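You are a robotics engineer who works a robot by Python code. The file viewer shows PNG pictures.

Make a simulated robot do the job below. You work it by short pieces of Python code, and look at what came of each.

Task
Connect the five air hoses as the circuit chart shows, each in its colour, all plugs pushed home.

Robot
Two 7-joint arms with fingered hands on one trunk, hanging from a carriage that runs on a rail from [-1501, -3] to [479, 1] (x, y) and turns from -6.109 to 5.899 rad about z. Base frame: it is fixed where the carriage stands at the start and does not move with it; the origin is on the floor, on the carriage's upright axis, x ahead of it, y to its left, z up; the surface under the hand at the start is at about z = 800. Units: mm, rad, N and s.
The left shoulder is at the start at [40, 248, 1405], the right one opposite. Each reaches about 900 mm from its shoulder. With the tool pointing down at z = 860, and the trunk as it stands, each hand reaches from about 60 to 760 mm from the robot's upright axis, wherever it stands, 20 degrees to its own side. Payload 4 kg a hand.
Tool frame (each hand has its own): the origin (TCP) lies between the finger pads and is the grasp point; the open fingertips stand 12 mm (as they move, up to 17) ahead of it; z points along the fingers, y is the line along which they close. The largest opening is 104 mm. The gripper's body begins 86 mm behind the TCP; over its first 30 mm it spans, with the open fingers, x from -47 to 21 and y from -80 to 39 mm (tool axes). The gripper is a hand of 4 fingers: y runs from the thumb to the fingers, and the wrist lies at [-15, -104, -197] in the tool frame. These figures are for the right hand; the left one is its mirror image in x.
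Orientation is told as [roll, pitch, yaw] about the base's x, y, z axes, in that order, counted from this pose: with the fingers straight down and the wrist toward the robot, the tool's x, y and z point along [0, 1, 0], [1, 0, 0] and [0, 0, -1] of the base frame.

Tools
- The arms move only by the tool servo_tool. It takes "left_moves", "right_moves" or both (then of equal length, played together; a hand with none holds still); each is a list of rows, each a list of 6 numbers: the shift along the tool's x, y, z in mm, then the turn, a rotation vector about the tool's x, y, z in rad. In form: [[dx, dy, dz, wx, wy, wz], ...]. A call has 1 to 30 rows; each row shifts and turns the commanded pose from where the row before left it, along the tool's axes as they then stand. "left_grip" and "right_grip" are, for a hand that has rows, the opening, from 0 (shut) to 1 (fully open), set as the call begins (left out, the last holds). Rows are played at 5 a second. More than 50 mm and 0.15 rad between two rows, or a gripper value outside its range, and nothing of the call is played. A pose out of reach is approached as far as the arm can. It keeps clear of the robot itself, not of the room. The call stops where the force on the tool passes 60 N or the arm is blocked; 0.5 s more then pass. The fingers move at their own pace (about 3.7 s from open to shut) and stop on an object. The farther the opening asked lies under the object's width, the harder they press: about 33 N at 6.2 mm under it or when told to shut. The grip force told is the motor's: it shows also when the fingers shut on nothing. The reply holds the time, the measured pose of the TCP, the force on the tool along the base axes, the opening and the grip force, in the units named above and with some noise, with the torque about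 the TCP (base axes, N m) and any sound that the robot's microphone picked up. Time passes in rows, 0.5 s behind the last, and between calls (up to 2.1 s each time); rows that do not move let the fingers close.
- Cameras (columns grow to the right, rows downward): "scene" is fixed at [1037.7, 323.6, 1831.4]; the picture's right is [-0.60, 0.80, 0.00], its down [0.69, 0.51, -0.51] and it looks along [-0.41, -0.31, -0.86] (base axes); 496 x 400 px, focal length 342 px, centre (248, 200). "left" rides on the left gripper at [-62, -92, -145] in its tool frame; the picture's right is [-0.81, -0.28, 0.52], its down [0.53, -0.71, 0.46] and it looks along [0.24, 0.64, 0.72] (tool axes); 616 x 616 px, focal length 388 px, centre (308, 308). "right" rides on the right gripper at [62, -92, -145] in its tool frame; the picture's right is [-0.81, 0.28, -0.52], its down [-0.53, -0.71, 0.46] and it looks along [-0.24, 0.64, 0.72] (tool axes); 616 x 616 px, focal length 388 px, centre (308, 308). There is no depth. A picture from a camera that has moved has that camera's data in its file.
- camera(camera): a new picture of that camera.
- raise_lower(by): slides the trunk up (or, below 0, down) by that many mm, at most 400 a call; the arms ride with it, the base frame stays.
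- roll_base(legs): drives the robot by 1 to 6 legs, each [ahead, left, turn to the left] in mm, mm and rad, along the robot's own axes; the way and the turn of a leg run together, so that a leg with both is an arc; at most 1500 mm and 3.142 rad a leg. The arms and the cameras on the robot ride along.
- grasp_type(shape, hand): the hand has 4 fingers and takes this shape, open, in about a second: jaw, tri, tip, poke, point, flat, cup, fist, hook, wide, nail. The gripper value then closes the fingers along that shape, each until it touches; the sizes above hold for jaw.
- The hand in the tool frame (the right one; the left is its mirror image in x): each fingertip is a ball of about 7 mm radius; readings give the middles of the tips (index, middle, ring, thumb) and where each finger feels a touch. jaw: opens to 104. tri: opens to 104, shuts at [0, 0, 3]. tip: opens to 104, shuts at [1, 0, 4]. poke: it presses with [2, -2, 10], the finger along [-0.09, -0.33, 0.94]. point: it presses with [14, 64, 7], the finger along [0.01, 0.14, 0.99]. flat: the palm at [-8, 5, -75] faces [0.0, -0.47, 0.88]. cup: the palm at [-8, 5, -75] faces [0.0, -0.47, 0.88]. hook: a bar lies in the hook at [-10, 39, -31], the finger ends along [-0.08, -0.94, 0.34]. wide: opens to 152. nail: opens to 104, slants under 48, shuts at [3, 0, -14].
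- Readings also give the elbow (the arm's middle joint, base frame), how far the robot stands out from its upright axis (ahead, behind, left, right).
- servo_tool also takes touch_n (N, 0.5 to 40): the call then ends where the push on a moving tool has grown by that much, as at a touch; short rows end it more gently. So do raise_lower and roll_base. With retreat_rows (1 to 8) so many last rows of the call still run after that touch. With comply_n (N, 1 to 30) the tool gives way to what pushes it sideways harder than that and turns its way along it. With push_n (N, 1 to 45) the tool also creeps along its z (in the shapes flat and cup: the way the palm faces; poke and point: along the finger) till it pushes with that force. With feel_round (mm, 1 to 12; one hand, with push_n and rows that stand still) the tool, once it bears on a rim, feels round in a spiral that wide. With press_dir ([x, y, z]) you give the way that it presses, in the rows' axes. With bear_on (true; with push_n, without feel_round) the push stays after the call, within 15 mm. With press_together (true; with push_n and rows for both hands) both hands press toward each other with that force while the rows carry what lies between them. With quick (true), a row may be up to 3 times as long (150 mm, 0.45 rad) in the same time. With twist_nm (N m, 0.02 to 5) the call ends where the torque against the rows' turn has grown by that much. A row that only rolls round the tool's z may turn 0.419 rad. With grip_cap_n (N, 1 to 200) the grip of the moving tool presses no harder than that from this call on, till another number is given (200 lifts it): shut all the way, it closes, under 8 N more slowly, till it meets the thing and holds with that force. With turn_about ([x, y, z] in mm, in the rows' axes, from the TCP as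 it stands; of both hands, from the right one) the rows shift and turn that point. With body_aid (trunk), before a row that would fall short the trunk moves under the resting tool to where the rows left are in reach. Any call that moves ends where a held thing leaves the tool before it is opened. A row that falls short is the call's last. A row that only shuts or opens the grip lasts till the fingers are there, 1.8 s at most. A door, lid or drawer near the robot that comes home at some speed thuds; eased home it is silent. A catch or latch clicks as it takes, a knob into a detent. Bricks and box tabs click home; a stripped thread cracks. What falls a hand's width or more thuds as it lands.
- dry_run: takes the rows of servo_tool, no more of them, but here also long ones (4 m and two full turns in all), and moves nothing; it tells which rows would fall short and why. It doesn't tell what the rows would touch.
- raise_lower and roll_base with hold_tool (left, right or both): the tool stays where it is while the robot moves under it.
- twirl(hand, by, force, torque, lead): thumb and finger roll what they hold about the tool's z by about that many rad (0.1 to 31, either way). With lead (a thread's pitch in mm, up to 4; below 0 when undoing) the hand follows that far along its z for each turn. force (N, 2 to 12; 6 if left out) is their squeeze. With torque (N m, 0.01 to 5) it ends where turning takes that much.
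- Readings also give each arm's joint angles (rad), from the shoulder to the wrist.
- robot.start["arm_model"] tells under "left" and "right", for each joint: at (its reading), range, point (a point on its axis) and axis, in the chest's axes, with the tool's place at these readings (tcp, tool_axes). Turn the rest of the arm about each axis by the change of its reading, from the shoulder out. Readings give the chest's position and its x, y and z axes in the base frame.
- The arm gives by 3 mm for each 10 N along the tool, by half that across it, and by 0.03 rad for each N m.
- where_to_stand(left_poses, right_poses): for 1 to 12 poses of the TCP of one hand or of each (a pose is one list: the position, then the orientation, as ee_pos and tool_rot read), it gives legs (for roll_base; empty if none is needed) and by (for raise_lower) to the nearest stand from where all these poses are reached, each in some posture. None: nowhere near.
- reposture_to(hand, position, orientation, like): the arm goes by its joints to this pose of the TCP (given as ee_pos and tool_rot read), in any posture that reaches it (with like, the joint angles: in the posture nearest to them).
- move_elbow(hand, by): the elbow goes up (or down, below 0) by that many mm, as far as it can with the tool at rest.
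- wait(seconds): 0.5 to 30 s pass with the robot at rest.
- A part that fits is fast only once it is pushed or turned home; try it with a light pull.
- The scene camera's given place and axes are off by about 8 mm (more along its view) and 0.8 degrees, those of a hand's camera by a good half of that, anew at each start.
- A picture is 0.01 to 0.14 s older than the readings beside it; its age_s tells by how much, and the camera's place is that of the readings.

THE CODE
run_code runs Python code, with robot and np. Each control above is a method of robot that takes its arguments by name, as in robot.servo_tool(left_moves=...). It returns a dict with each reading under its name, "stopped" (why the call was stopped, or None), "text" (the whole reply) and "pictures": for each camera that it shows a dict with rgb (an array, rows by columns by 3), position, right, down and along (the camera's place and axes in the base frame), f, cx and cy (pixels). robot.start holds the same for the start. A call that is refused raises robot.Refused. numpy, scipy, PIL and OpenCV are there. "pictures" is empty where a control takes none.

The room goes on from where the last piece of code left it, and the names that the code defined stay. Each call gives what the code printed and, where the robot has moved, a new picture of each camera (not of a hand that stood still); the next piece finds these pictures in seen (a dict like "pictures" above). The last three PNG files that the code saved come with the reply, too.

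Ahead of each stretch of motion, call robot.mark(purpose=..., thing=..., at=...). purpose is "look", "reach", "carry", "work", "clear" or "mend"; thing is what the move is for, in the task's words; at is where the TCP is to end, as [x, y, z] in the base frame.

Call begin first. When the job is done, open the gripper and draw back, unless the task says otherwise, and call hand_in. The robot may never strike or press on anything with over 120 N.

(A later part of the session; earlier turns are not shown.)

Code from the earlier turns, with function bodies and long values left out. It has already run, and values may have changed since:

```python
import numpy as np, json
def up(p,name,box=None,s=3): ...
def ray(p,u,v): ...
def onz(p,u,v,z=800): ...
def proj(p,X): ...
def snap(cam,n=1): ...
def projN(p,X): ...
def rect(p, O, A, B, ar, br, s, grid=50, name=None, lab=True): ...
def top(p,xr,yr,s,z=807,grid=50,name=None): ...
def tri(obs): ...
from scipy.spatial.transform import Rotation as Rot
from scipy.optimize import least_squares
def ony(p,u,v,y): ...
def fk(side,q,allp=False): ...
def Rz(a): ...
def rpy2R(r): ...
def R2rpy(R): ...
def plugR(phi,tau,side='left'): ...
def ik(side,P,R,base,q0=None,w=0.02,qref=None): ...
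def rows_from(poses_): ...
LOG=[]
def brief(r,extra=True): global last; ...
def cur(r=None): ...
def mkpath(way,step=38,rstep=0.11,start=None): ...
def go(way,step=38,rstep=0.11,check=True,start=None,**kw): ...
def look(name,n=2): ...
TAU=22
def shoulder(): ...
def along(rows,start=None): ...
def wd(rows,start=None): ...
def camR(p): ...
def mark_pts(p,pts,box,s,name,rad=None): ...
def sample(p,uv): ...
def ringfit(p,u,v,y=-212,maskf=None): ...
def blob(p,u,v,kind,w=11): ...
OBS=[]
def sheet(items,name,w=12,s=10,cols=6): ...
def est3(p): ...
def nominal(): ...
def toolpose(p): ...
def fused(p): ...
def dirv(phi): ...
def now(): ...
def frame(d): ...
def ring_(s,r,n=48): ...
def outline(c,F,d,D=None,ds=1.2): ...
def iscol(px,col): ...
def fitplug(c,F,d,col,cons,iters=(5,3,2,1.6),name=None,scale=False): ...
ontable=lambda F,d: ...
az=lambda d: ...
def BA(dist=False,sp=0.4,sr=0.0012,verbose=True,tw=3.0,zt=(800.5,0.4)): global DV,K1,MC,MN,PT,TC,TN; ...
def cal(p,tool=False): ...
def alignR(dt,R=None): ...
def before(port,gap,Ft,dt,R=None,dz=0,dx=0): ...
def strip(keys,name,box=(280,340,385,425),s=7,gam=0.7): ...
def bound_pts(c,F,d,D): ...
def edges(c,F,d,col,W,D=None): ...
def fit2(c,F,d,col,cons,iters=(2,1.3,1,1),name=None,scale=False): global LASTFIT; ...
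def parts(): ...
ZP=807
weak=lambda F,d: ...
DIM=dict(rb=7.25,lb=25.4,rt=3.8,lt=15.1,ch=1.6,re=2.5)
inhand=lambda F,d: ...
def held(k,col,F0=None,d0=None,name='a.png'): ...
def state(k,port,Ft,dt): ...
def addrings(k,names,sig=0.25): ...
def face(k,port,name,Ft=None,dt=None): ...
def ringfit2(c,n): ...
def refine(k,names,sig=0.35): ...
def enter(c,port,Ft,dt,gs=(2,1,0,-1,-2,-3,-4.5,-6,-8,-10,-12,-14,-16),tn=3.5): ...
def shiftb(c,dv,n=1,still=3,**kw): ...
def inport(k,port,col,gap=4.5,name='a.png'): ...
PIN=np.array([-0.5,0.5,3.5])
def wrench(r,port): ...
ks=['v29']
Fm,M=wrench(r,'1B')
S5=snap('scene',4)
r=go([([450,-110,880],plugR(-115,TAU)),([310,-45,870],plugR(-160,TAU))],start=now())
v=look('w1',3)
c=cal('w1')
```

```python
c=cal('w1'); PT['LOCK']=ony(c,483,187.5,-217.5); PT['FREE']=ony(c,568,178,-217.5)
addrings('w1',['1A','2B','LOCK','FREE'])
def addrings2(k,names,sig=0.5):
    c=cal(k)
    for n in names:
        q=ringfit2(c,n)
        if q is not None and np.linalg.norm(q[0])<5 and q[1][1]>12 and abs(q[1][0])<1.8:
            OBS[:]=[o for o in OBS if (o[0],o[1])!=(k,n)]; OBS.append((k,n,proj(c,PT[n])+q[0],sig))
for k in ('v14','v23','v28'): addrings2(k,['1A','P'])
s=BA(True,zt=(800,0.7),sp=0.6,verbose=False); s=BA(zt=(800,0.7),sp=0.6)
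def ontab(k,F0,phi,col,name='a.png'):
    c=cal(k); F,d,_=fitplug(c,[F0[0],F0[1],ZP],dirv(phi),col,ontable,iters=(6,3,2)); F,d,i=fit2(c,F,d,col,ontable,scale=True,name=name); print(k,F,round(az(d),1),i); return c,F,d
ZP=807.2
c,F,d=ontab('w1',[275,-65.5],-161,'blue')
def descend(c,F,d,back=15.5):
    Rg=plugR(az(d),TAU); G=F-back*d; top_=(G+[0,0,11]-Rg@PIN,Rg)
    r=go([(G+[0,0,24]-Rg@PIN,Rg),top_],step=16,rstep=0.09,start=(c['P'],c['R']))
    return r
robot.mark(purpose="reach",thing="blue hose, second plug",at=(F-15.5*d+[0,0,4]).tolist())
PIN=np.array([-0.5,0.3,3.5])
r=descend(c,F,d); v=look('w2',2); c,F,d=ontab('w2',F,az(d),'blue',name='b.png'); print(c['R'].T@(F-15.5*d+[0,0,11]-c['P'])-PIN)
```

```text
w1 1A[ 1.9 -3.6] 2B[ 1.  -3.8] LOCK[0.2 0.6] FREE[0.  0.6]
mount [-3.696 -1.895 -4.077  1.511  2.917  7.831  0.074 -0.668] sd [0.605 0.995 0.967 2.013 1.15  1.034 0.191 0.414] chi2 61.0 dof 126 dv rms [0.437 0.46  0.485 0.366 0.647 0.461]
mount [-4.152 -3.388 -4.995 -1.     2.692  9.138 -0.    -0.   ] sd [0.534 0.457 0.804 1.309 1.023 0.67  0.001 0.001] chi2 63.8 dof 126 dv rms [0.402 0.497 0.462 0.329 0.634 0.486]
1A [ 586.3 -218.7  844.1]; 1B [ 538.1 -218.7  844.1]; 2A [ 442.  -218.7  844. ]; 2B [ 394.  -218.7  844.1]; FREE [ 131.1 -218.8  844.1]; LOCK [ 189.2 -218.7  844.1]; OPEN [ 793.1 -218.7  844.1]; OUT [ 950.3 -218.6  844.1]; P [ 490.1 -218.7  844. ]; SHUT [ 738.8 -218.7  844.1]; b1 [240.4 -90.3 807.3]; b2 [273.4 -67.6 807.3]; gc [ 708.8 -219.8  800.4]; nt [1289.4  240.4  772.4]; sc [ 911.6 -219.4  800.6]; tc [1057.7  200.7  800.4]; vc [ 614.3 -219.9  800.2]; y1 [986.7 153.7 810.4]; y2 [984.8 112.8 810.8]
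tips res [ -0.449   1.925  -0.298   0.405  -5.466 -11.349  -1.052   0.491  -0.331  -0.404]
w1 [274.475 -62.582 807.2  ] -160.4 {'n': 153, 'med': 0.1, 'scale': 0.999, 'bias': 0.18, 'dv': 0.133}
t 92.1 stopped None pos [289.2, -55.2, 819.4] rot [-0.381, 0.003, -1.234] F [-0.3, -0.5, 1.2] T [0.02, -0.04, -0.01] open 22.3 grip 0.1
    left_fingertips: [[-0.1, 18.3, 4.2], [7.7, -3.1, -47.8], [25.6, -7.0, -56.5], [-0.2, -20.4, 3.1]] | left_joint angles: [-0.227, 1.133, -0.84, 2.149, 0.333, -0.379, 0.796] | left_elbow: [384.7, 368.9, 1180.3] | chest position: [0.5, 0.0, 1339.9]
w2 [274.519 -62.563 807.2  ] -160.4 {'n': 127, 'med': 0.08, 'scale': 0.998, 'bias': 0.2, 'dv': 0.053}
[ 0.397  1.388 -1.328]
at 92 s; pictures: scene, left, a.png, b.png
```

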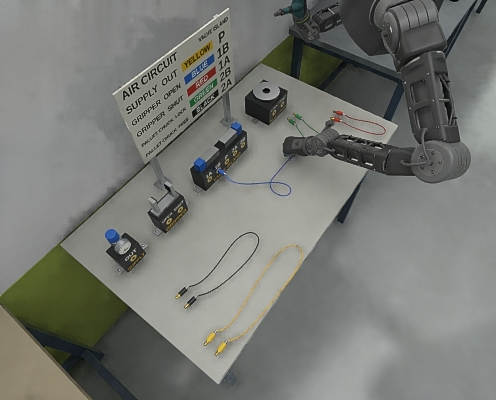

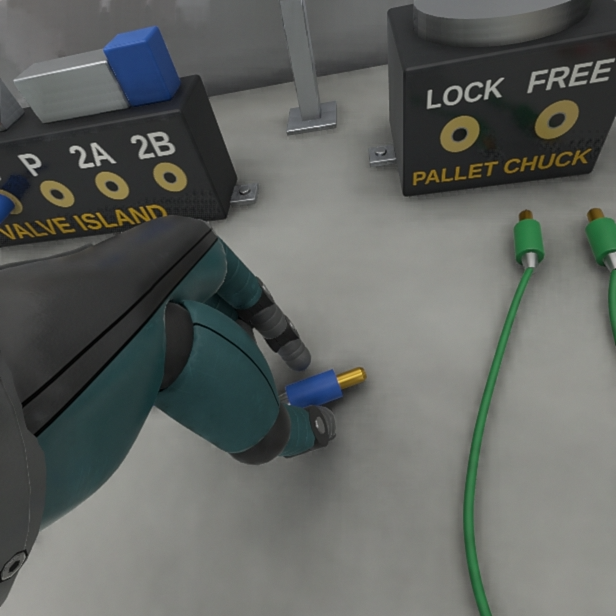

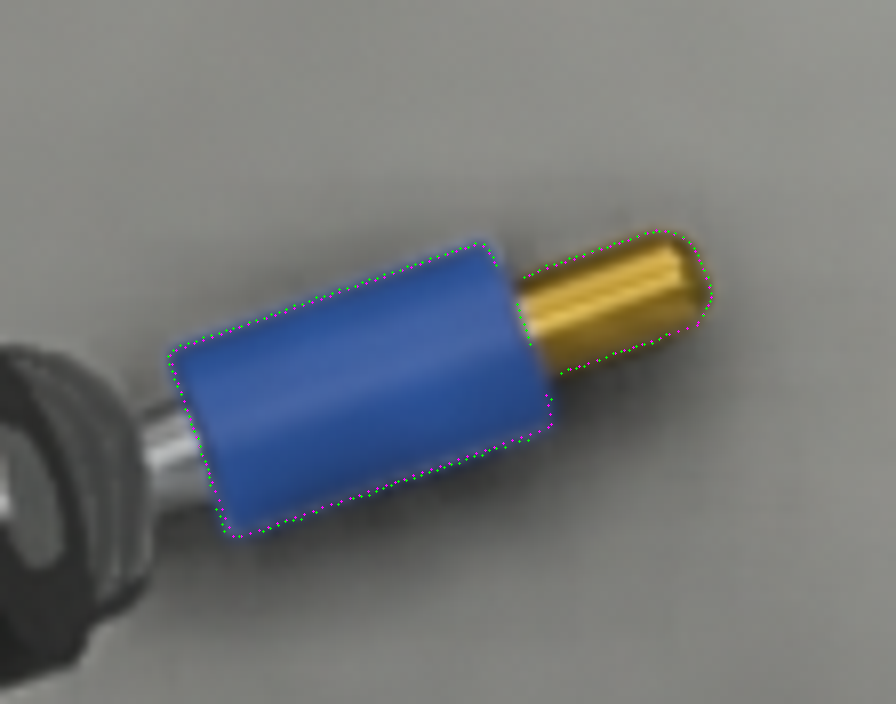

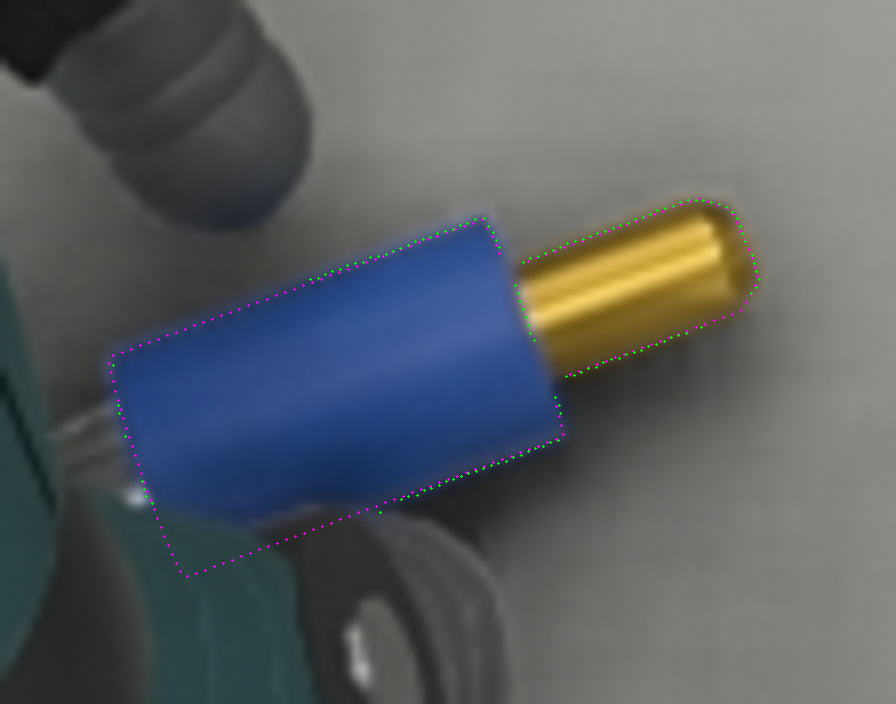

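```python
addrings('w2',['P','2A','2B','LOCK','FREE']); s=BA(zt=(800,0.7),sp=0.6)
c,F,d=ontab('w2',F,az(d),'blue',name=None)
def grab(c,F,d,back=15.5):
    Rg=plugR(az(d),TAU); G=F-back*d
    rows=rows_from([(c['P'],c['R'])]+[(G+[0,0,h]-Rg@PIN,Rg) for h in (6,3.5,2,0.5,-1,-2.5,-4)])
    r=brief(robot.servo_tool(left_moves=rows,touch_n=3))
    assert r['left_ee_pos'][2]<814.5
    return brief(robot.servo_tool(left_moves=[[0]*6]*4,left_grip=0,grip_cap_n=200,push_n=3,press_dir=(Rg.T@[0,0,-1.]).tolist()))
def lift(hs=(4,8,10,12)):
    u=cur()[1].T@[0,0,1.]; return brief(robot.servo_tool(left_moves=[list(u*h)+[0,0,0] for h in hs]))
Y0=0.7
def held(k,col,F0=None,d0=None,name='a.png'):
    c=cal(k,True); F0=[-14.0,0.4,11.3] if F0 is None else F0; d0=[-0.93,-0.02,0.36] if d0 is None else d0
    F,d,_=fitplug(c,F0,d0,col,lambda F,d: np.array([((F-15*d)[1]-Y0)/0.1,(d[1]+0.02)/0.002]),iters=(6,4,2.5))
    F1,d1,i1=fit2(c,F,d,col,lambda F,d: np.array([((F-15*d)[1]-Y0)/0.1,(d[1]+0.02)/0.015]),scale=True)
    F,d,i=fit2(c,F1,d1,col,lambda F,d: np.array([((F-15*d)[1]-Y0)/0.3,(d[1]+0.02)/0.015]),name=name)
    print(k,'Ft',F,'dt',d,'mid',F-15.5*d,'pitch',round(np.degrees(np.arcsin(d[2])),1),i,'scale at Y0',i1['scale'])
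    return F,d
for k in ('v8','v9','v14','v15'): held(k,'blue',name=None)
r=grab(c,F,d); v=look('w3',2); held('w3','blue',name='b.png')
robot.mark(purpose="carry",thing="blue hose, second plug, to gripper OPEN",at=[793,-190,849])
r=lift(); v=look('w4',2); Ft,dt=held('w4','blue')
```

```text
w2 P[-0.1 -0.1] 2A[-0.2 -0. ] 2B[-0.1  0.2] LOCK[-0.4  0.7] FREE[-0.7  0.9]
mount [-4.104 -3.312 -5.016 -0.769  2.357  9.015 -0.    -0.   ] sd [0.512 0.381 0.792 1.251 0.868 0.643 0.001 0.001] chi2 65.2 dof 136 dv rms [0.396 0.469 0.452 0.323 0.707 0.479]
1A [ 586.3 -218.7  844. ]; 1B [ 538.2 -218.7  844.1]; 2A [ 442.1 -218.7  844. ]; 2B [ 394.1 -218.8  844.1]; FREE [ 131.3 -218.8  844.1]; LOCK [ 189.3 -218.7  844.1]; OPEN [ 793.1 -218.7  844.1]; OUT [ 950.3 -218.7  844. ]; P [ 490.1 -218.7  844. ]; SHUT [ 738.8 -218.7  844. ]; b1 [240.4 -90.3 807.2]; b2 [273.4 -67.6 807.3]; gc [ 708.9 -219.8  800.4]; nt [1289.4  240.4  772.2]; sc [ 911.6 -219.4  800.6]; tc [1057.5  200.6  800.3]; vc [ 614.4 -220.   800.2]; y1 [986.7 153.6 810.3]; y2 [984.8 112.8 810.6]
tips res [ -0.479   1.99   -0.327   0.51   -5.511 -11.227  -1.086   0.533  -0.374  -0.368]
w2 [274.359 -62.724 807.2  ] -160.3 {'n': 128, 'med': 0.08, 'scale': 0.999, 'bias': 0.2, 'dv': 0.054}
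v8 Ft [-14.3     0.348  11.574] dt [-0.926 -0.014  0.377] mid [0.056 0.559 5.734] pitch 22.1 {'n': 122, 'med': 0.12, 'scale': 1.0, 'bias': 0.08, 'dv': 0.058} scale at Y0 1.003
v9 Ft [-14.73   -0.272  11.786] dt [-0.926 -0.051  0.373] mid [-0.371  0.523  6.003] pitch 21.9 {'n': 143, 'med': 0.08, 'scale': 1.0, 'bias': 0.15, 'dv': 0.039} scale at Y0 1.004
v14 Ft [-14.31    0.601  11.342] dt [-0.93  -0.016  0.367] mid [0.105 0.849 5.652] pitch 21.5 {'n': 125, 'med': 0.11, 'scale': 1.0, 'bias': 0.02, 'dv': 0.048} scale at Y0 0.995
v15 Ft [-14.      0.402  11.105] dt [-0.93  -0.025  0.368] mid [0.41  0.788 5.409] pitch 21.6 {'n': 109, 'med': 0.1, 'scale': 1.0, 'bias': -0.03, 'dv': 0.042} scale at Y0 0.998
t 93.7 stopped stopped in row 5 (left hand): the force on the tool changed by as much as was asked; the commanded pose now lies on the row's line, as far along as the tool got pos [290.5, -58.1, 812.9] rot [-0.387, -0.002, -1.224] F [-0.6, -0.1, 0.4] T [0.02, 0.02, -0.03] open 22.3 grip 0.1
    left_fingertips: [[-0.1, 18.3, 4.2], [7.7, -3.1, -47.8], [25.6, -7.0, -56.5], [-1.3, -20.1, 2.0]] | left_touch: [-, -, -, [4.9, -21.9, 11.9]] | left_joint angles: [-0.218, 1.114, -0.848, 2.117, 0.34, -0.358, 0.787] | left_elbow: [383.2, 367.0, 1173.6] | chest position: [0.6, 0.0, 1339.8] | stopped in row 5 (left hand): the force on the tool changed by as much as was asked; the commanded pose now lies on the row's line, as far along as the tool got
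t 95.7 stopped None pos [291.2, -57.4, 813.0] rot [-0.388, -0.002, -1.224] F [-0.6, 0.7, 4.1] T [0.02, 0.03, 0.0] open 7.3 grip 33.3
    left_mean force: [-0.63, 0.59, 2.72] | left_fingertips: [[-0.7, 10.9, 4.1], [7.8, -1.3, -57.8], [25.2, -5.2, -64.5], [0.2, -11.4, 2.2]] | left_touch: [[-0.3, 8.2, 4.0], -, -, [-0.1, -7.4, 3.3]] | left_joint angles: [-0.223, 1.115, -0.846, 2.117, 0.339, -0.356, 0.789] | left_elbow: [380.2, 370.5, 1178.6] | chest position: [0.6, 0.1, 1339.9]
w3 Ft [-14.136  -0.238  12.195] dt [-0.919 -0.035  0.392] mid [0.114 0.302 6.121] pitch 23.1 {'n': 101, 'med': 0.08, 'scale': 1.0, 'bias': 0.24, 'dv': 0.063} scale at Y0 1.021
t 97.0 stopped None pos [289.5, -57.8, 844.2] rot [-0.387, -0.002, -1.224] F [0.6, -0.1, -0.6] T [0.03, 0.0, -0.02] open 9.4 grip 14.5
    left_fingertips: [[-0.7, 10.9, 4.1], [7.9, -2.1, -58.6], [25.0, -3.8, -65.4], [-0.2, -13.3, 3.1]] | left_touch: [[-0.2, 6.6, 5.2], -, -, [0.0, -8.3, 3.9]] | left_joint angles: [-0.25, 1.18, -0.798, 2.222, 0.34, -0.403, 0.833] | left_elbow: [390.0, 375.5, 1198.6] | chest position: [0.5, -0.1, 1339.8]
w4 Ft [-13.374  -0.905  13.563] dt [-0.925 -0.07   0.375] mid [0.956 0.173 7.755] pitch 22.0 {'n': 140, 'med': 0.08, 'scale': 1.0, 'bias': 0.25, 'dv': 0.029} scale at Y0 1.011
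at 97 s; pictures: scene, left, b.png, a.png
```

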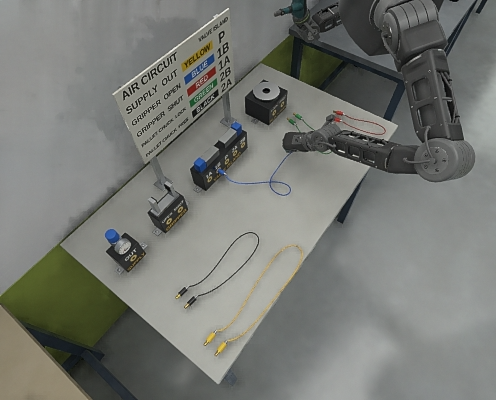

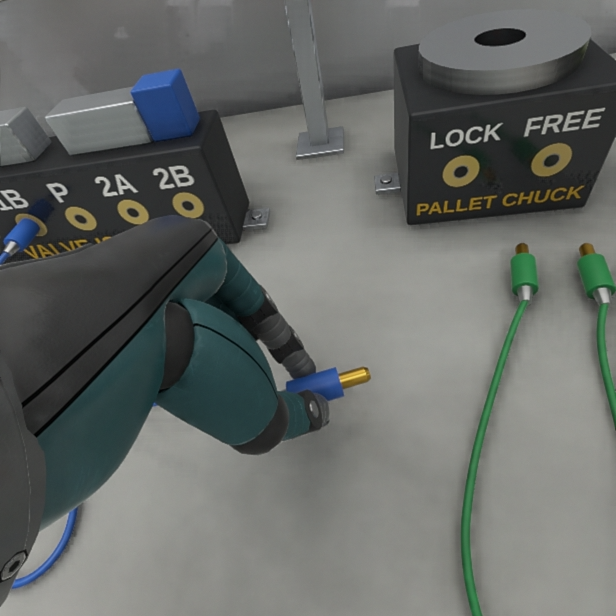

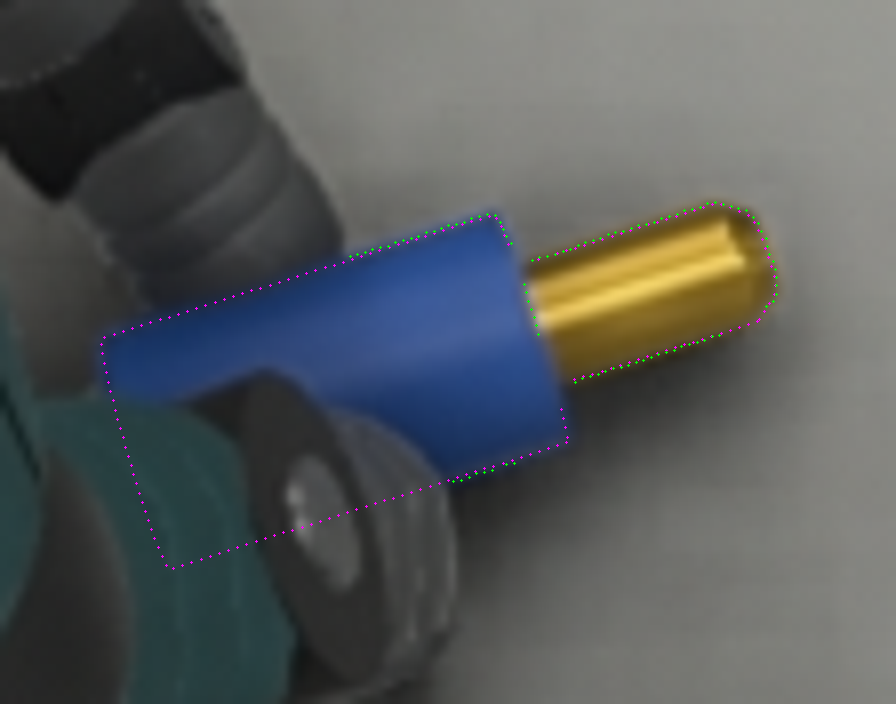

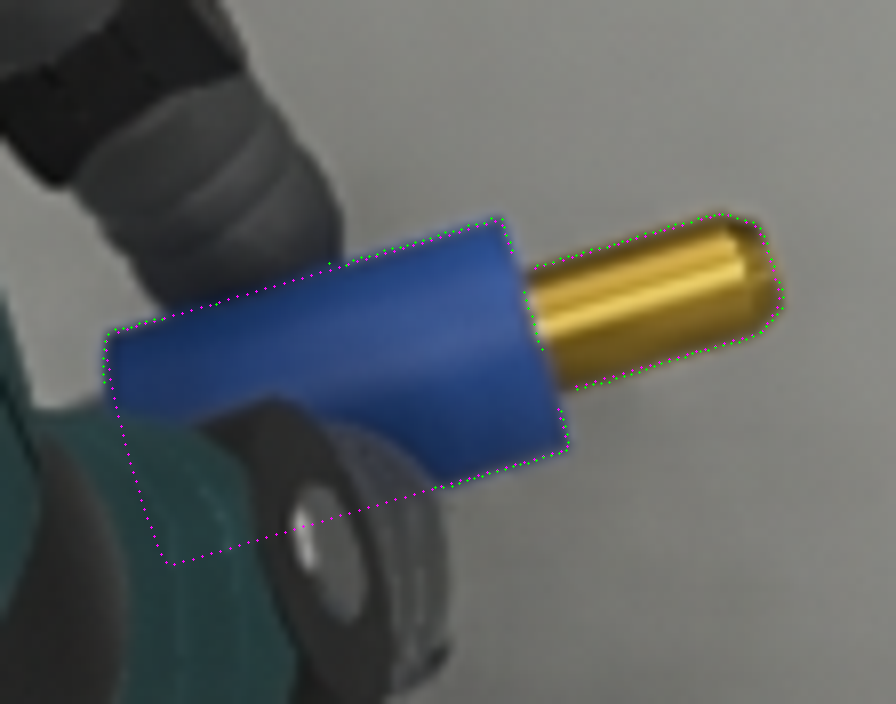

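```python
import re
def touches(r):
    m=re.search(r'left_touch: (.*)',r['text'])
    return eval(m.group(1).replace('-,','None,').replace('-]','None]')) if m else [None]*4
def pinchy(r):
    t=np.array(r['left_fingertips']); ys=[(t[0,1]+t[3,1])/2]; tc=touches(r)
    if tc[0] and tc[3]: ys.append((tc[0][1]+tc[3][1])/2)
    return float(np.mean(ys))
def held(k,col,F0=None,d0=None,name='a.png'):
    c=cal(k,True); F0=[-14.0,0.2,11.8] if F0 is None else F0; d0=[-0.93,-0.02,0.36] if d0 is None else d0; y0=pinchy(c['r'])
    F,d,_=fitplug(c,F0,d0,col,lambda F,d: np.array([((F-15*d)[1]-y0)/0.1,(d[1]+0.03)/0.002]),iters=(6,4,2.5))
    F1,d1,i1=fit2(c,F,d,col,lambda F,d: np.array([((F-15*d)[1]-y0)/0.1,(d[1]+0.03)/0.02]),scale=True)
    F,d,i=fit2(c,F1,d1,col,lambda F,d: np.array([((F-15*d)[1]-y0)/0.3,(d[1]+0.03)/0.02]),name=name)
    print(k,'Ft',F,'dt',d,'mid',F-15.5*d,'pitch',round(np.degrees(np.arcsin(d[2])),1),'n',i['n'],'med',i['med'],'y0',round(y0,2),'scale at y0',i1['scale'])
    return F,d
def brief(r,extra=True):
    LOG.append({k:v for k,v in r.items() if k!='pictures'})
    global last; last=r
    keep=[l for l in r['text'].split('\n') if l.startswith(('left_mean','left_touch','heard','the left tool','cut short')) or 'short' in l]
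    t=r['left_fingertips']
    print('t',r['t'],('STOP '+r['stopped'][:110]) if r['stopped'] else '','pos',r['left_ee_pos'],'F',r['left_contact_force'],'open',r['left_opening'],'grip',r['left_grasp_force'],'tips',t[0],t[3],' | '.join(keep))
    return r
def refine(k,names,sig=0.35):
    DV.pop(k,None); c=cal(k); ob=[]; out=[]
    for n in names:
        q=ringfit2(c,n)
        if q is None: continue
        ok=np.linalg.norm(q[0])<7 and q[1][1]>8 and abs(q[1][0])<2.2
        out.append(f"{n}{np.round(q[0],1)}{'' if ok else ' BAD'}")
        if ok: ob.append((PT[n],proj(c,PT[n])+q[0]))
    def f(x):
        R=Rot.from_rotvec(x[3:]/1000).as_matrix()@c['R']; M=R@MC; q=dict(c); q.update(position=c['P']+x[:3]+R@TC,right=M[:,0],down=M[:,1],along=M[:,2])
        return np.concatenate([(proj(q,X)-uv)/sig for X,uv in ob]+[x[:3]/0.6,x[3:]/1.2])
    DV[k]=least_squares(f,np.zeros(6)).x; print('  rings',' '.join(out),'dv',DV[k][:3])
r=go([([480,-85,890],plugR(-115,TAU)),([700,-125,870],plugR(-90,TAU)),before(PT['OPEN'],22,Ft,dt)],step=30,start=now()); v=look('w5',3)
refine('w5',['OPEN','SHUT']); Ft,dt=held('w5','blue',Ft,dt); c=state('w5','OPEN',Ft,dt); print(r['left_joint angles'])
```

```text
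t 101.7  pos [792.1, -165.6, 851.4] F [-0.9, -0.6, -0.4] open 10.4 grip 14.2 tips [-1.7, 11.0, 4.6] [-2.0, -12.1, 3.8] left_touch: [[-1.7, 6.3, 5.4], -, -, [-1.9, -8.6, 3.5]]
  rings OPEN[-0.9  3.2] SHUT[-1.   3.7] dv [ 1.033 -0.845  0.723]
w5 Ft [-15.559  -1.214  11.655] dt [-0.933 -0.017  0.359] mid [-1.096 -0.949  6.087] pitch 21.1 n 141 med 0.07 y0 -0.85 scale at y0 1.002
  tip-port [ 0.704 18.52   3.881] front-port [-0.041 33.6    3.648] dir [ 0.049 -0.999  0.015]
[0.539, 0.538, -0.445, 1.011, 0.284, -0.757, 1.192]
at 102 s; pictures: scene, left, a.png
```

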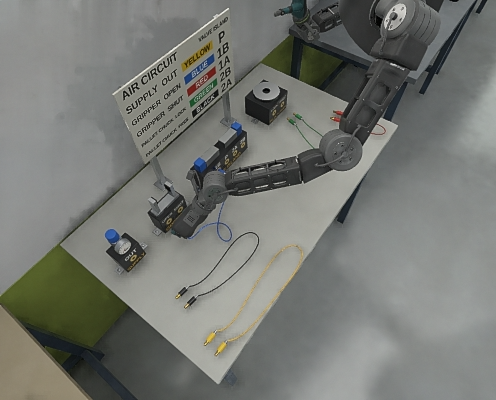

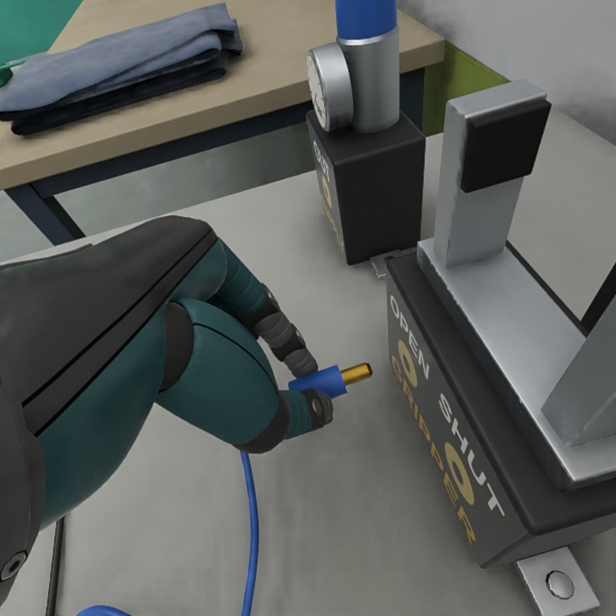

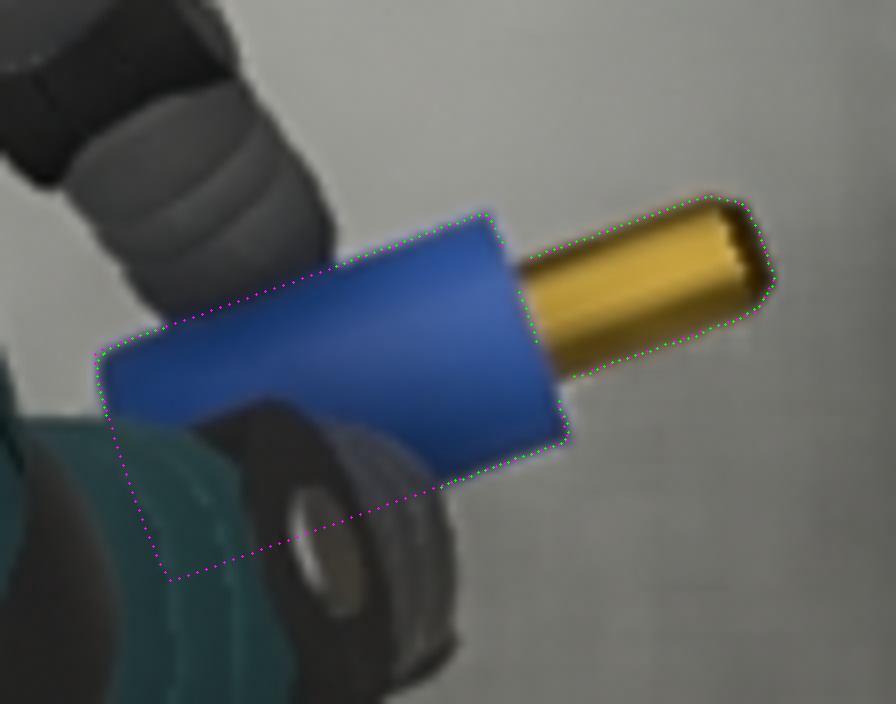

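```python
addrings2('w5',['OUT','OPEN','SHUT'],0.35); addrings('w4',['P','2A','2B','LOCK','FREE']); s=BA(zt=(800,0.7),sp=0.6,verbose=False); c=state('w5','OPEN',Ft,dt)
r=go([before(PT['OPEN'],10,Ft,dt),before(PT['OPEN'],3.5,Ft,dt)],step=5,rstep=0.04,start=(c['P'],c['R'])); v=look('w6',3)
refine('w6',['OPEN','SHUT']); Ft,dt=held('w6','blue',Ft,dt); c=state('w6','OPEN',Ft,dt)
```

```text
w4 P[ 1.2 -0.1] 2A[ 1.1 -0.1] 2B[ 1.1 -0. ] LOCK[ 0.8 -0.2] FREE[ 0.6 -0.3]
mount [-4.139 -3.407 -5.083 -0.774  2.523  8.935 -0.    -0.   ] sd [0.495 0.335 0.759 1.086 0.794 0.572 0.001 0.001] chi2 71.7 dof 152 dv rms [0.433 0.485 0.438 0.303 0.654 0.469]
  tip-port [ 1.267 18.251  3.001] front-port [ 0.528 33.331  2.77 ] dir [ 0.049 -0.999  0.015]
t 103.0  pos [793.2, -180.9, 849.0] F [-0.2, -0.9, 0.3] open 10.4 grip 15.3 tips [-1.7, 11.0, 4.6] [-2.0, -12.1, 3.8] left_touch: [[-1.9, 6.6, 4.5], -, -, [-0.2, -7.3, 4.3]]
  rings OPEN[-0.3 -1.1] SHUT[-0.  -0.6] dv [-0.132  0.001 -0.57 ]
w6 Ft [-15.743  -1.365  11.464] dt [-0.941 -0.028  0.338] mid [-1.161 -0.935  6.227] pitch 19.7 n 128 med 0.09 y0 -0.45 scale at y0 1.009
  tip-port [-0.016  3.991 -0.694] front-port [ 0.101 19.085 -1.092] dir [-0.008 -1.     0.026]
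at 103 s; pictures: scene, left, a.png
```

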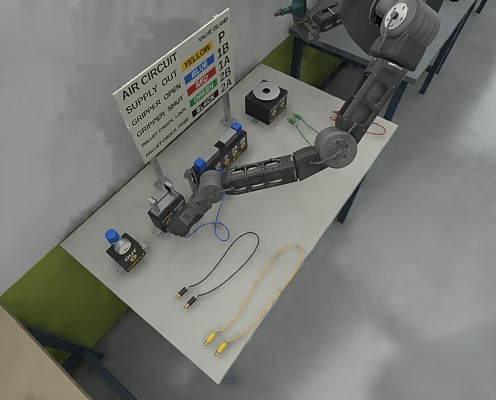

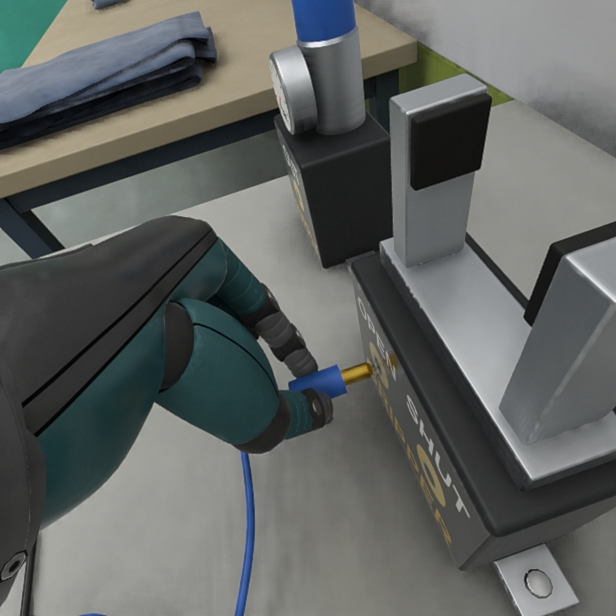

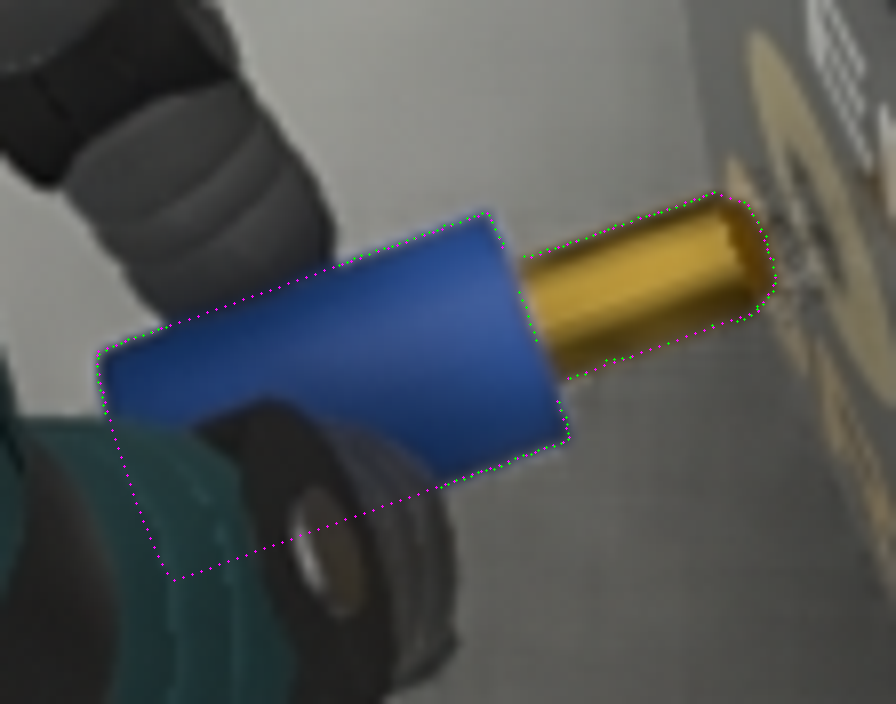

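```python
def enter(c,port,Ft,dt,gs=(2,0.7,-0.6,-2,-3.5,-5,-7,-9,-11,-13,-15),tn=4,off=(0,0,0)):
    tip=c['P']+c['R']@(Ft+DIM['lt']*dt); P0=c['P']+PT[port]-tip+off
    rows=rows_from([(c['P'],c['R'])]+[(P0+[0,g,0],c['R']) for g in gs])
    return brief(robot.servo_tool(left_moves=rows,touch_n=tn))
robot.mark(purpose="work",thing="blue plug into gripper OPEN",at=before(PT['OPEN'],-10,Ft,dt)[0].tolist())
r=enter(c,'OPEN',Ft,dt); v=look('w7',3); refine('w7',['SHUT']); Ft2,dt2=held('w7','blue',Ft,dt); c=state('w7','OPEN',Ft2,dt2)
```

```text
t 105.3 STOP stopped in row 9 (left hand): the force on the tool changed by as much as was asked; the commanded pose now li pos [793.6, -189.6, 849.6] F [-1.1, 1.9, 1.3] open 8.6 grip 28.4 tips [-1.5, 10.3, 3.6] [-0.2, -11.4, 1.8] left_touch: [[-1.1, 7.1, 5.4], -, -, [-0.1, -7.0, 3.6]]
  rings SHUT[-1.9  0.6] dv [-0.032 -0.726  0.074]
w7 Ft [-14.438  -1.527  11.454] dt [-0.948 -0.08   0.308] mid [ 0.256 -0.292  6.678] pitch 17.9 n 115 med 0.1 y0 -0.25 scale at y0 1.002
  tip-port [-0.147 -4.171  0.752] front-port [ 0.774 10.877 -0.084] dir [-0.061 -0.997  0.055]
at 105 s; pictures: scene, left, a.png
```

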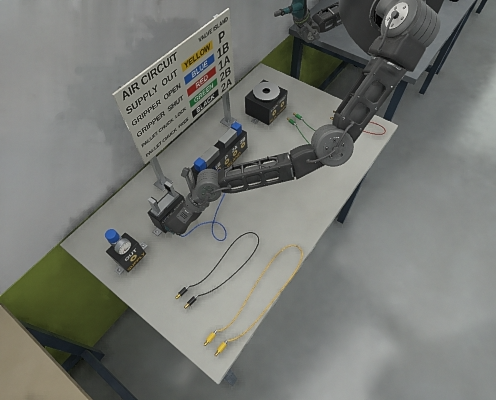

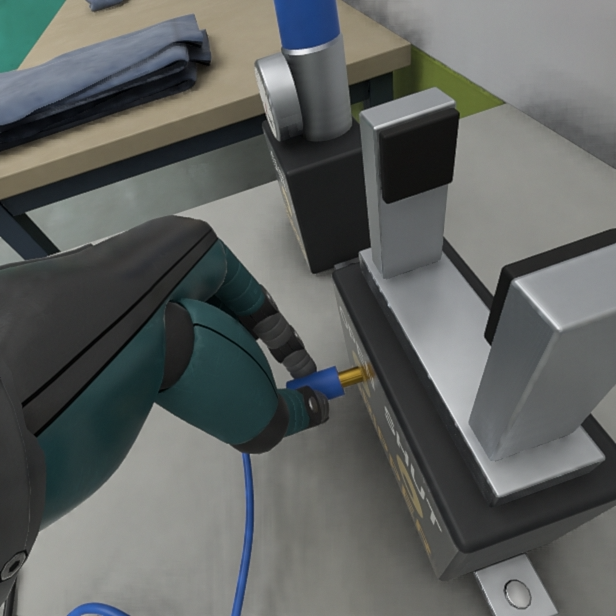

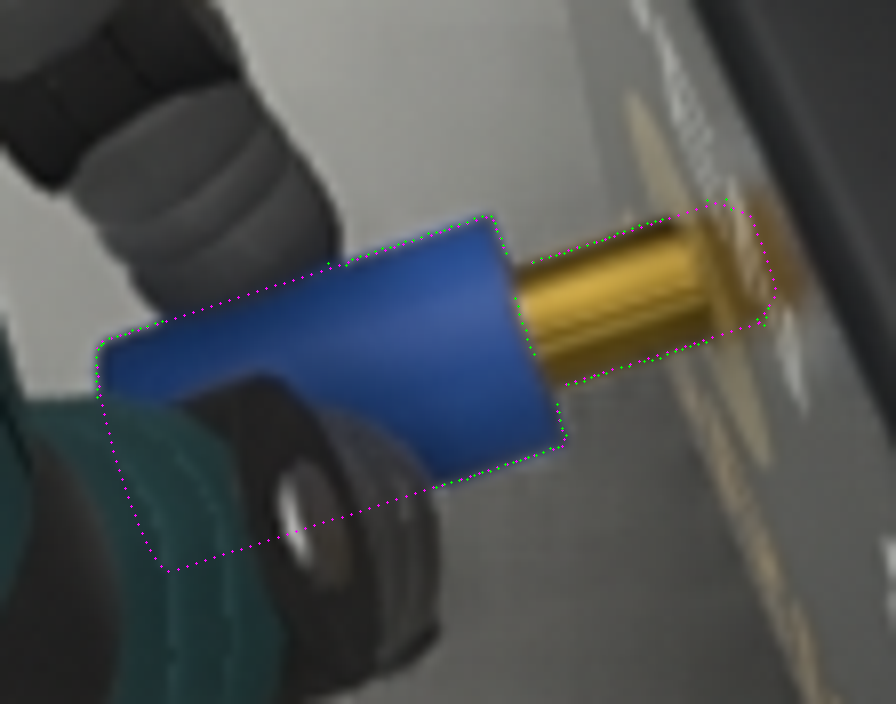

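```python
r=shiftb(c,[-3,-17,0],n=8,touch_n=12); v=look('w8',3); Fm,M=wrench(r,'OPEN'); refine('w8',['SHUT']); F,d=inport('w8','OPEN','blue',gap=5); c=cal('w8'); print(c['P']+c['R']@PIN-PT['OPEN'])
```

```text
t 107.5 STOP stopped in row 8 (left hand): the force on the tool changed by as much as was asked; the commanded pose now li pos [793.4, -194.9, 850.5] F [-1.8, 6.7, 2.7] open 8.1 grip 32.8 tips [-1.3, 9.8, 3.4] [-0.2, -11.4, 1.8] left_touch: [[-0.2, 7.1, 3.6], -, -, [0.9, -7.0, 4.4]]
    F [-1.8  6.7  2.7] M about hole [ 0.036 -0.015  0.061]
  rings SHUT[-1.3 -1.2] dv [-0.522 -0.307 -0.098]
w8 front-port [ 0.701  6.887 -0.113] dir [-0.053 -0.998  0.043] {'n': 93, 'med': 0.09, 'scale': 1.006, 'bias': 0.03, 'dv': -0.033}
[ 1.624 21.881  3.165]
at 108 s; pictures: scene, left, a.png
```

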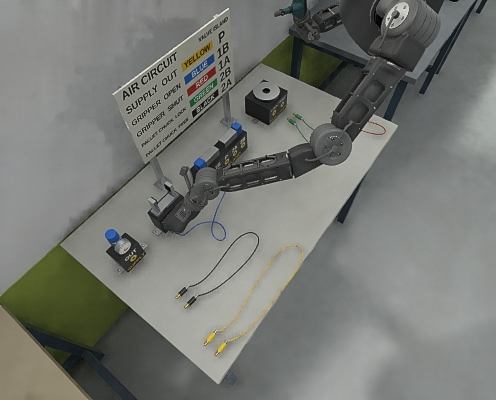

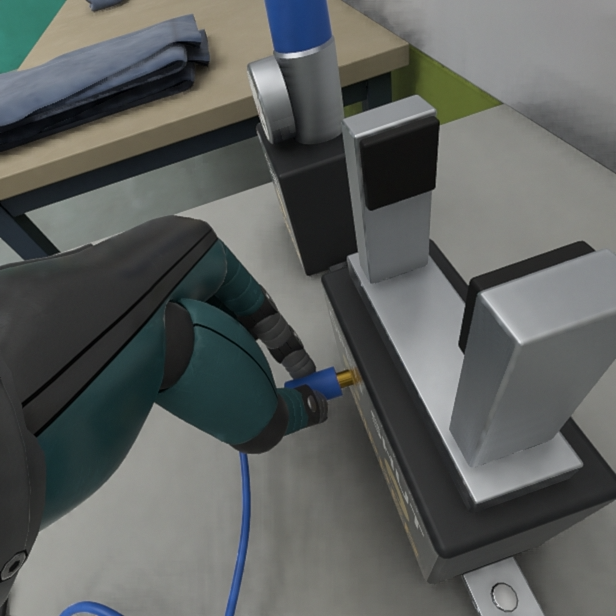

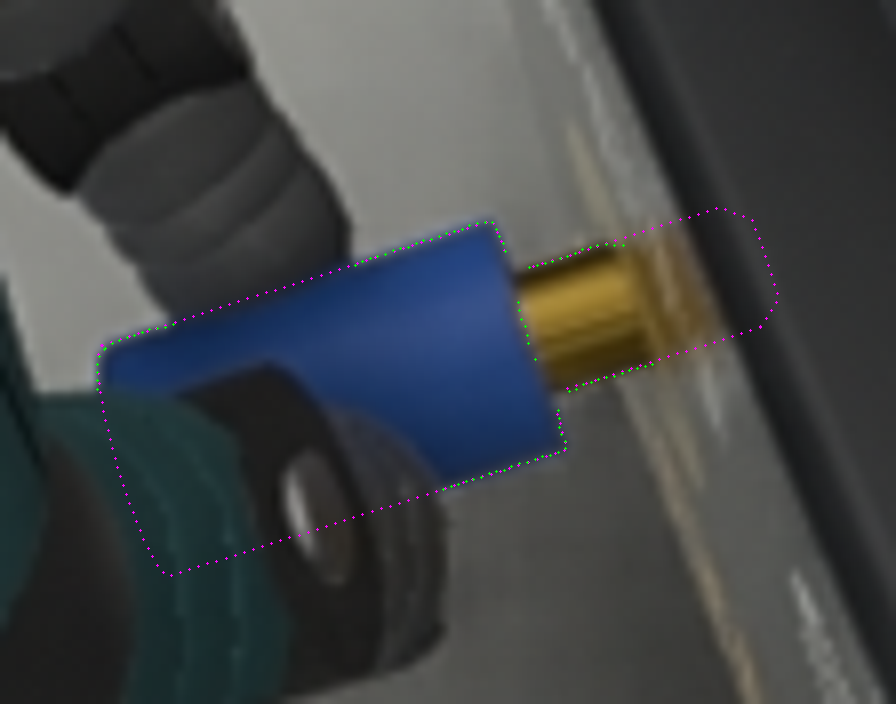

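```python
IDX=np.array([-0.3,18.0,4.2])
def collar_pt(F,d,side=10.8): return F-d*(DIM['lb']+8.2)+[side,0,0]
def toshoulder(c,F,d,Fm):
    Rg=plugR(-90,TAU); Q=collar_pt(F,d,14)-Rg@IDX; P=c['P']+[0,-0.3*Fm[1],0]
    mid=np.array([P[0]-0.5,Q[1]-3,Q[2]])
    ps=[(P,c['R']),(c['P']+[0,1,0],c['R']),(c['P']+[0,1,0],c['R']),(c['P']+[0,1,0],c['R']),(c['P']+[0,2,0],c['R']),((c['P']+mid)/2,Rg),(mid,Rg),(Q,Rg)]
    return brief(robot.servo_tool(left_moves=rows_from(ps),left_grip=0.19))
robot.mark(purpose="work",thing="blue plug, pushed home in gripper OPEN",at=(PT['OPEN']+[-8,33,4]).tolist())
r=toshoulder(c,F,d,Fm); v=look('w9',3); refine('w9',['SHUT','OUT']); F,d=inport('w9','OPEN','blue',gap=6.9); c=cal('w9'); print(c['P']+c['R']@IDX-collar_pt(F,d))
up(v,'b.png',(260,310,420,450),6)
```

```text
t 109.4  pos [789.6, -177.5, 845.8] F [0.8, 0.6, 0.3] open 20.0 grip 0.0 tips [0.7, 17.6, 4.4] [-0.1, -17.6, 3.1] 
  rings SHUT[-0.9  1.7] OUT[-0.6  0.7] dv [ 0.4   -0.597  0.161]
w9 front-port [0.079 7.375 0.292] dir [ 0.007 -1.    -0.029] {'n': 147, 'med': 0.08, 'scale': 0.985, 'bias': 0.19, 'dv': 0.18}
[ 5.211 -2.581 -3.863]
at 109 s; pictures: scene, left, a.png, b.png
```

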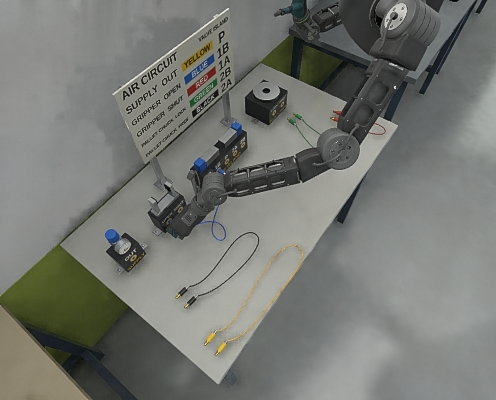

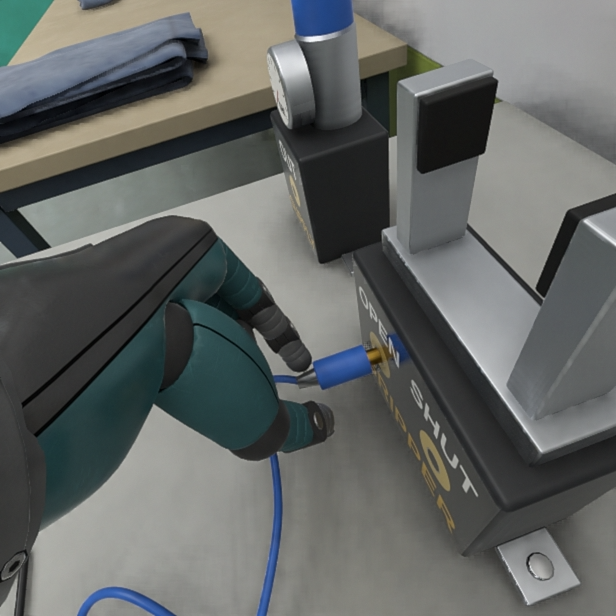

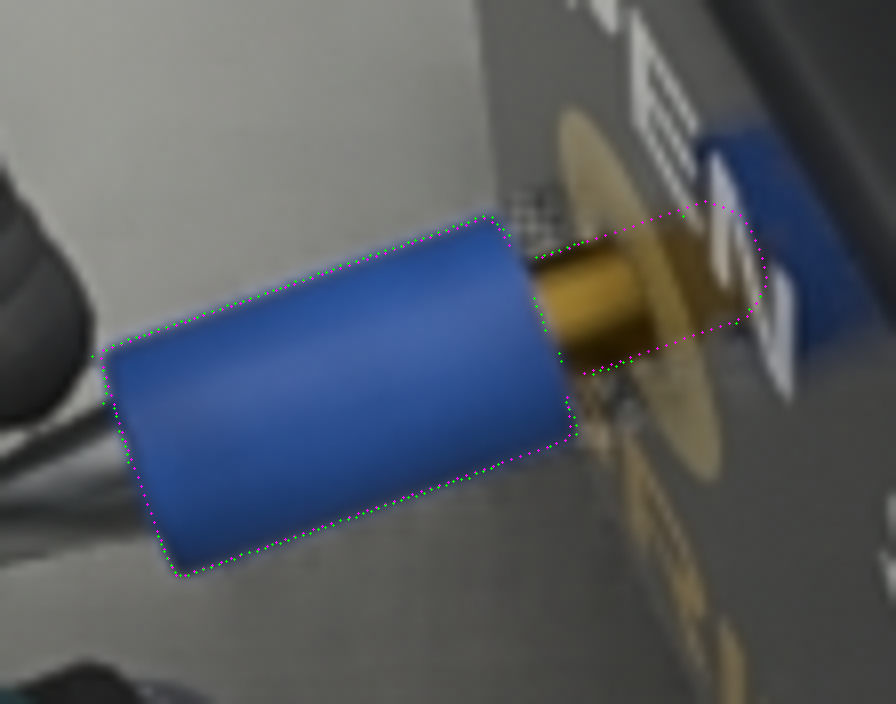

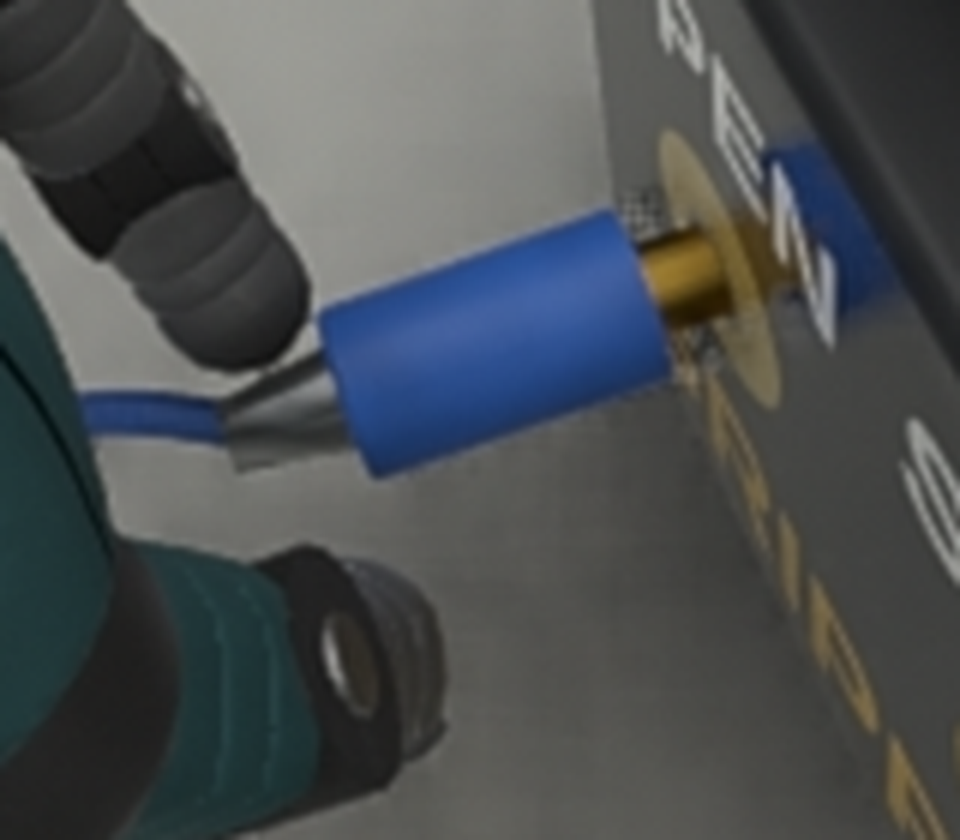

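```python
def inport(k,port,col,gap=4.5,name='a.png'):
    c=cal(k); X=PT[port]; vv=X-c['position']; vv/=np.linalg.norm(vv); vp=vv*[1,0,1]; vp/=np.linalg.norm(vp)
    def cons(F,d):
        Q=F+d*(X[1]-F[1])/d[1]; return np.array([(Q-X)@vv/0.1,d@vp/0.003])
    F,d,i=fit2(c,X+[0,gap,0],[0,-1,0],col,cons,iters=(4,3,2,1.3,1),name=name,scale=True); print(k,'front-port',F-X,'dir',d,i); return F,d
F,d=inport('w9','OPEN','blue',gap=7,name=None); e=c['P']+c['R']@IDX-collar_pt(F,d); print(e)
def pushrows(c,steps,still=2,**kw):
    return brief(robot.servo_tool(left_moves=[list(c['R'].T@np.array(s,float))+[0,0,0] for s in steps]+[[0]*6]*still,**kw))
r=pushrows(c,[[-e[0]*0.4,0.5,-e[2]*0.7],[-e[0]*0.6,0,-e[2]*0.3],[-1.5,-2,0]]+[[-0.7,-2.5,0]]*3); v=look('w10',2); Fm,M=wrench(r,'OPEN')
up(v,'a.png',(260,310,420,450),6)
```

```text
w9 front-port [0.185 7.181 0.117] dir [-0.007 -1.    -0.005] {'n': 148, 'med': 0.08, 'scale': 0.999, 'bias': 0.04, 'dv': 0.153}
[ 4.636 -2.401 -2.882]
t 111.5  pos [783.3, -185.9, 850.9] F [3.7, 0.6, 0.2] open 17.5 grip 0.1 tips [0.1, 19.3, 4.4] [-0.1, -17.6, 3.1] left_mean force: [2.23, 3.08, 1.04] | left_touch: [[0.4, 14.2, 5.0], -, -, -]
    F [2.23 3.08 1.04] M about hole [ 0.049 -0.006 -0.08 ]
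at 112 s; pictures: scene, left, a.png
```

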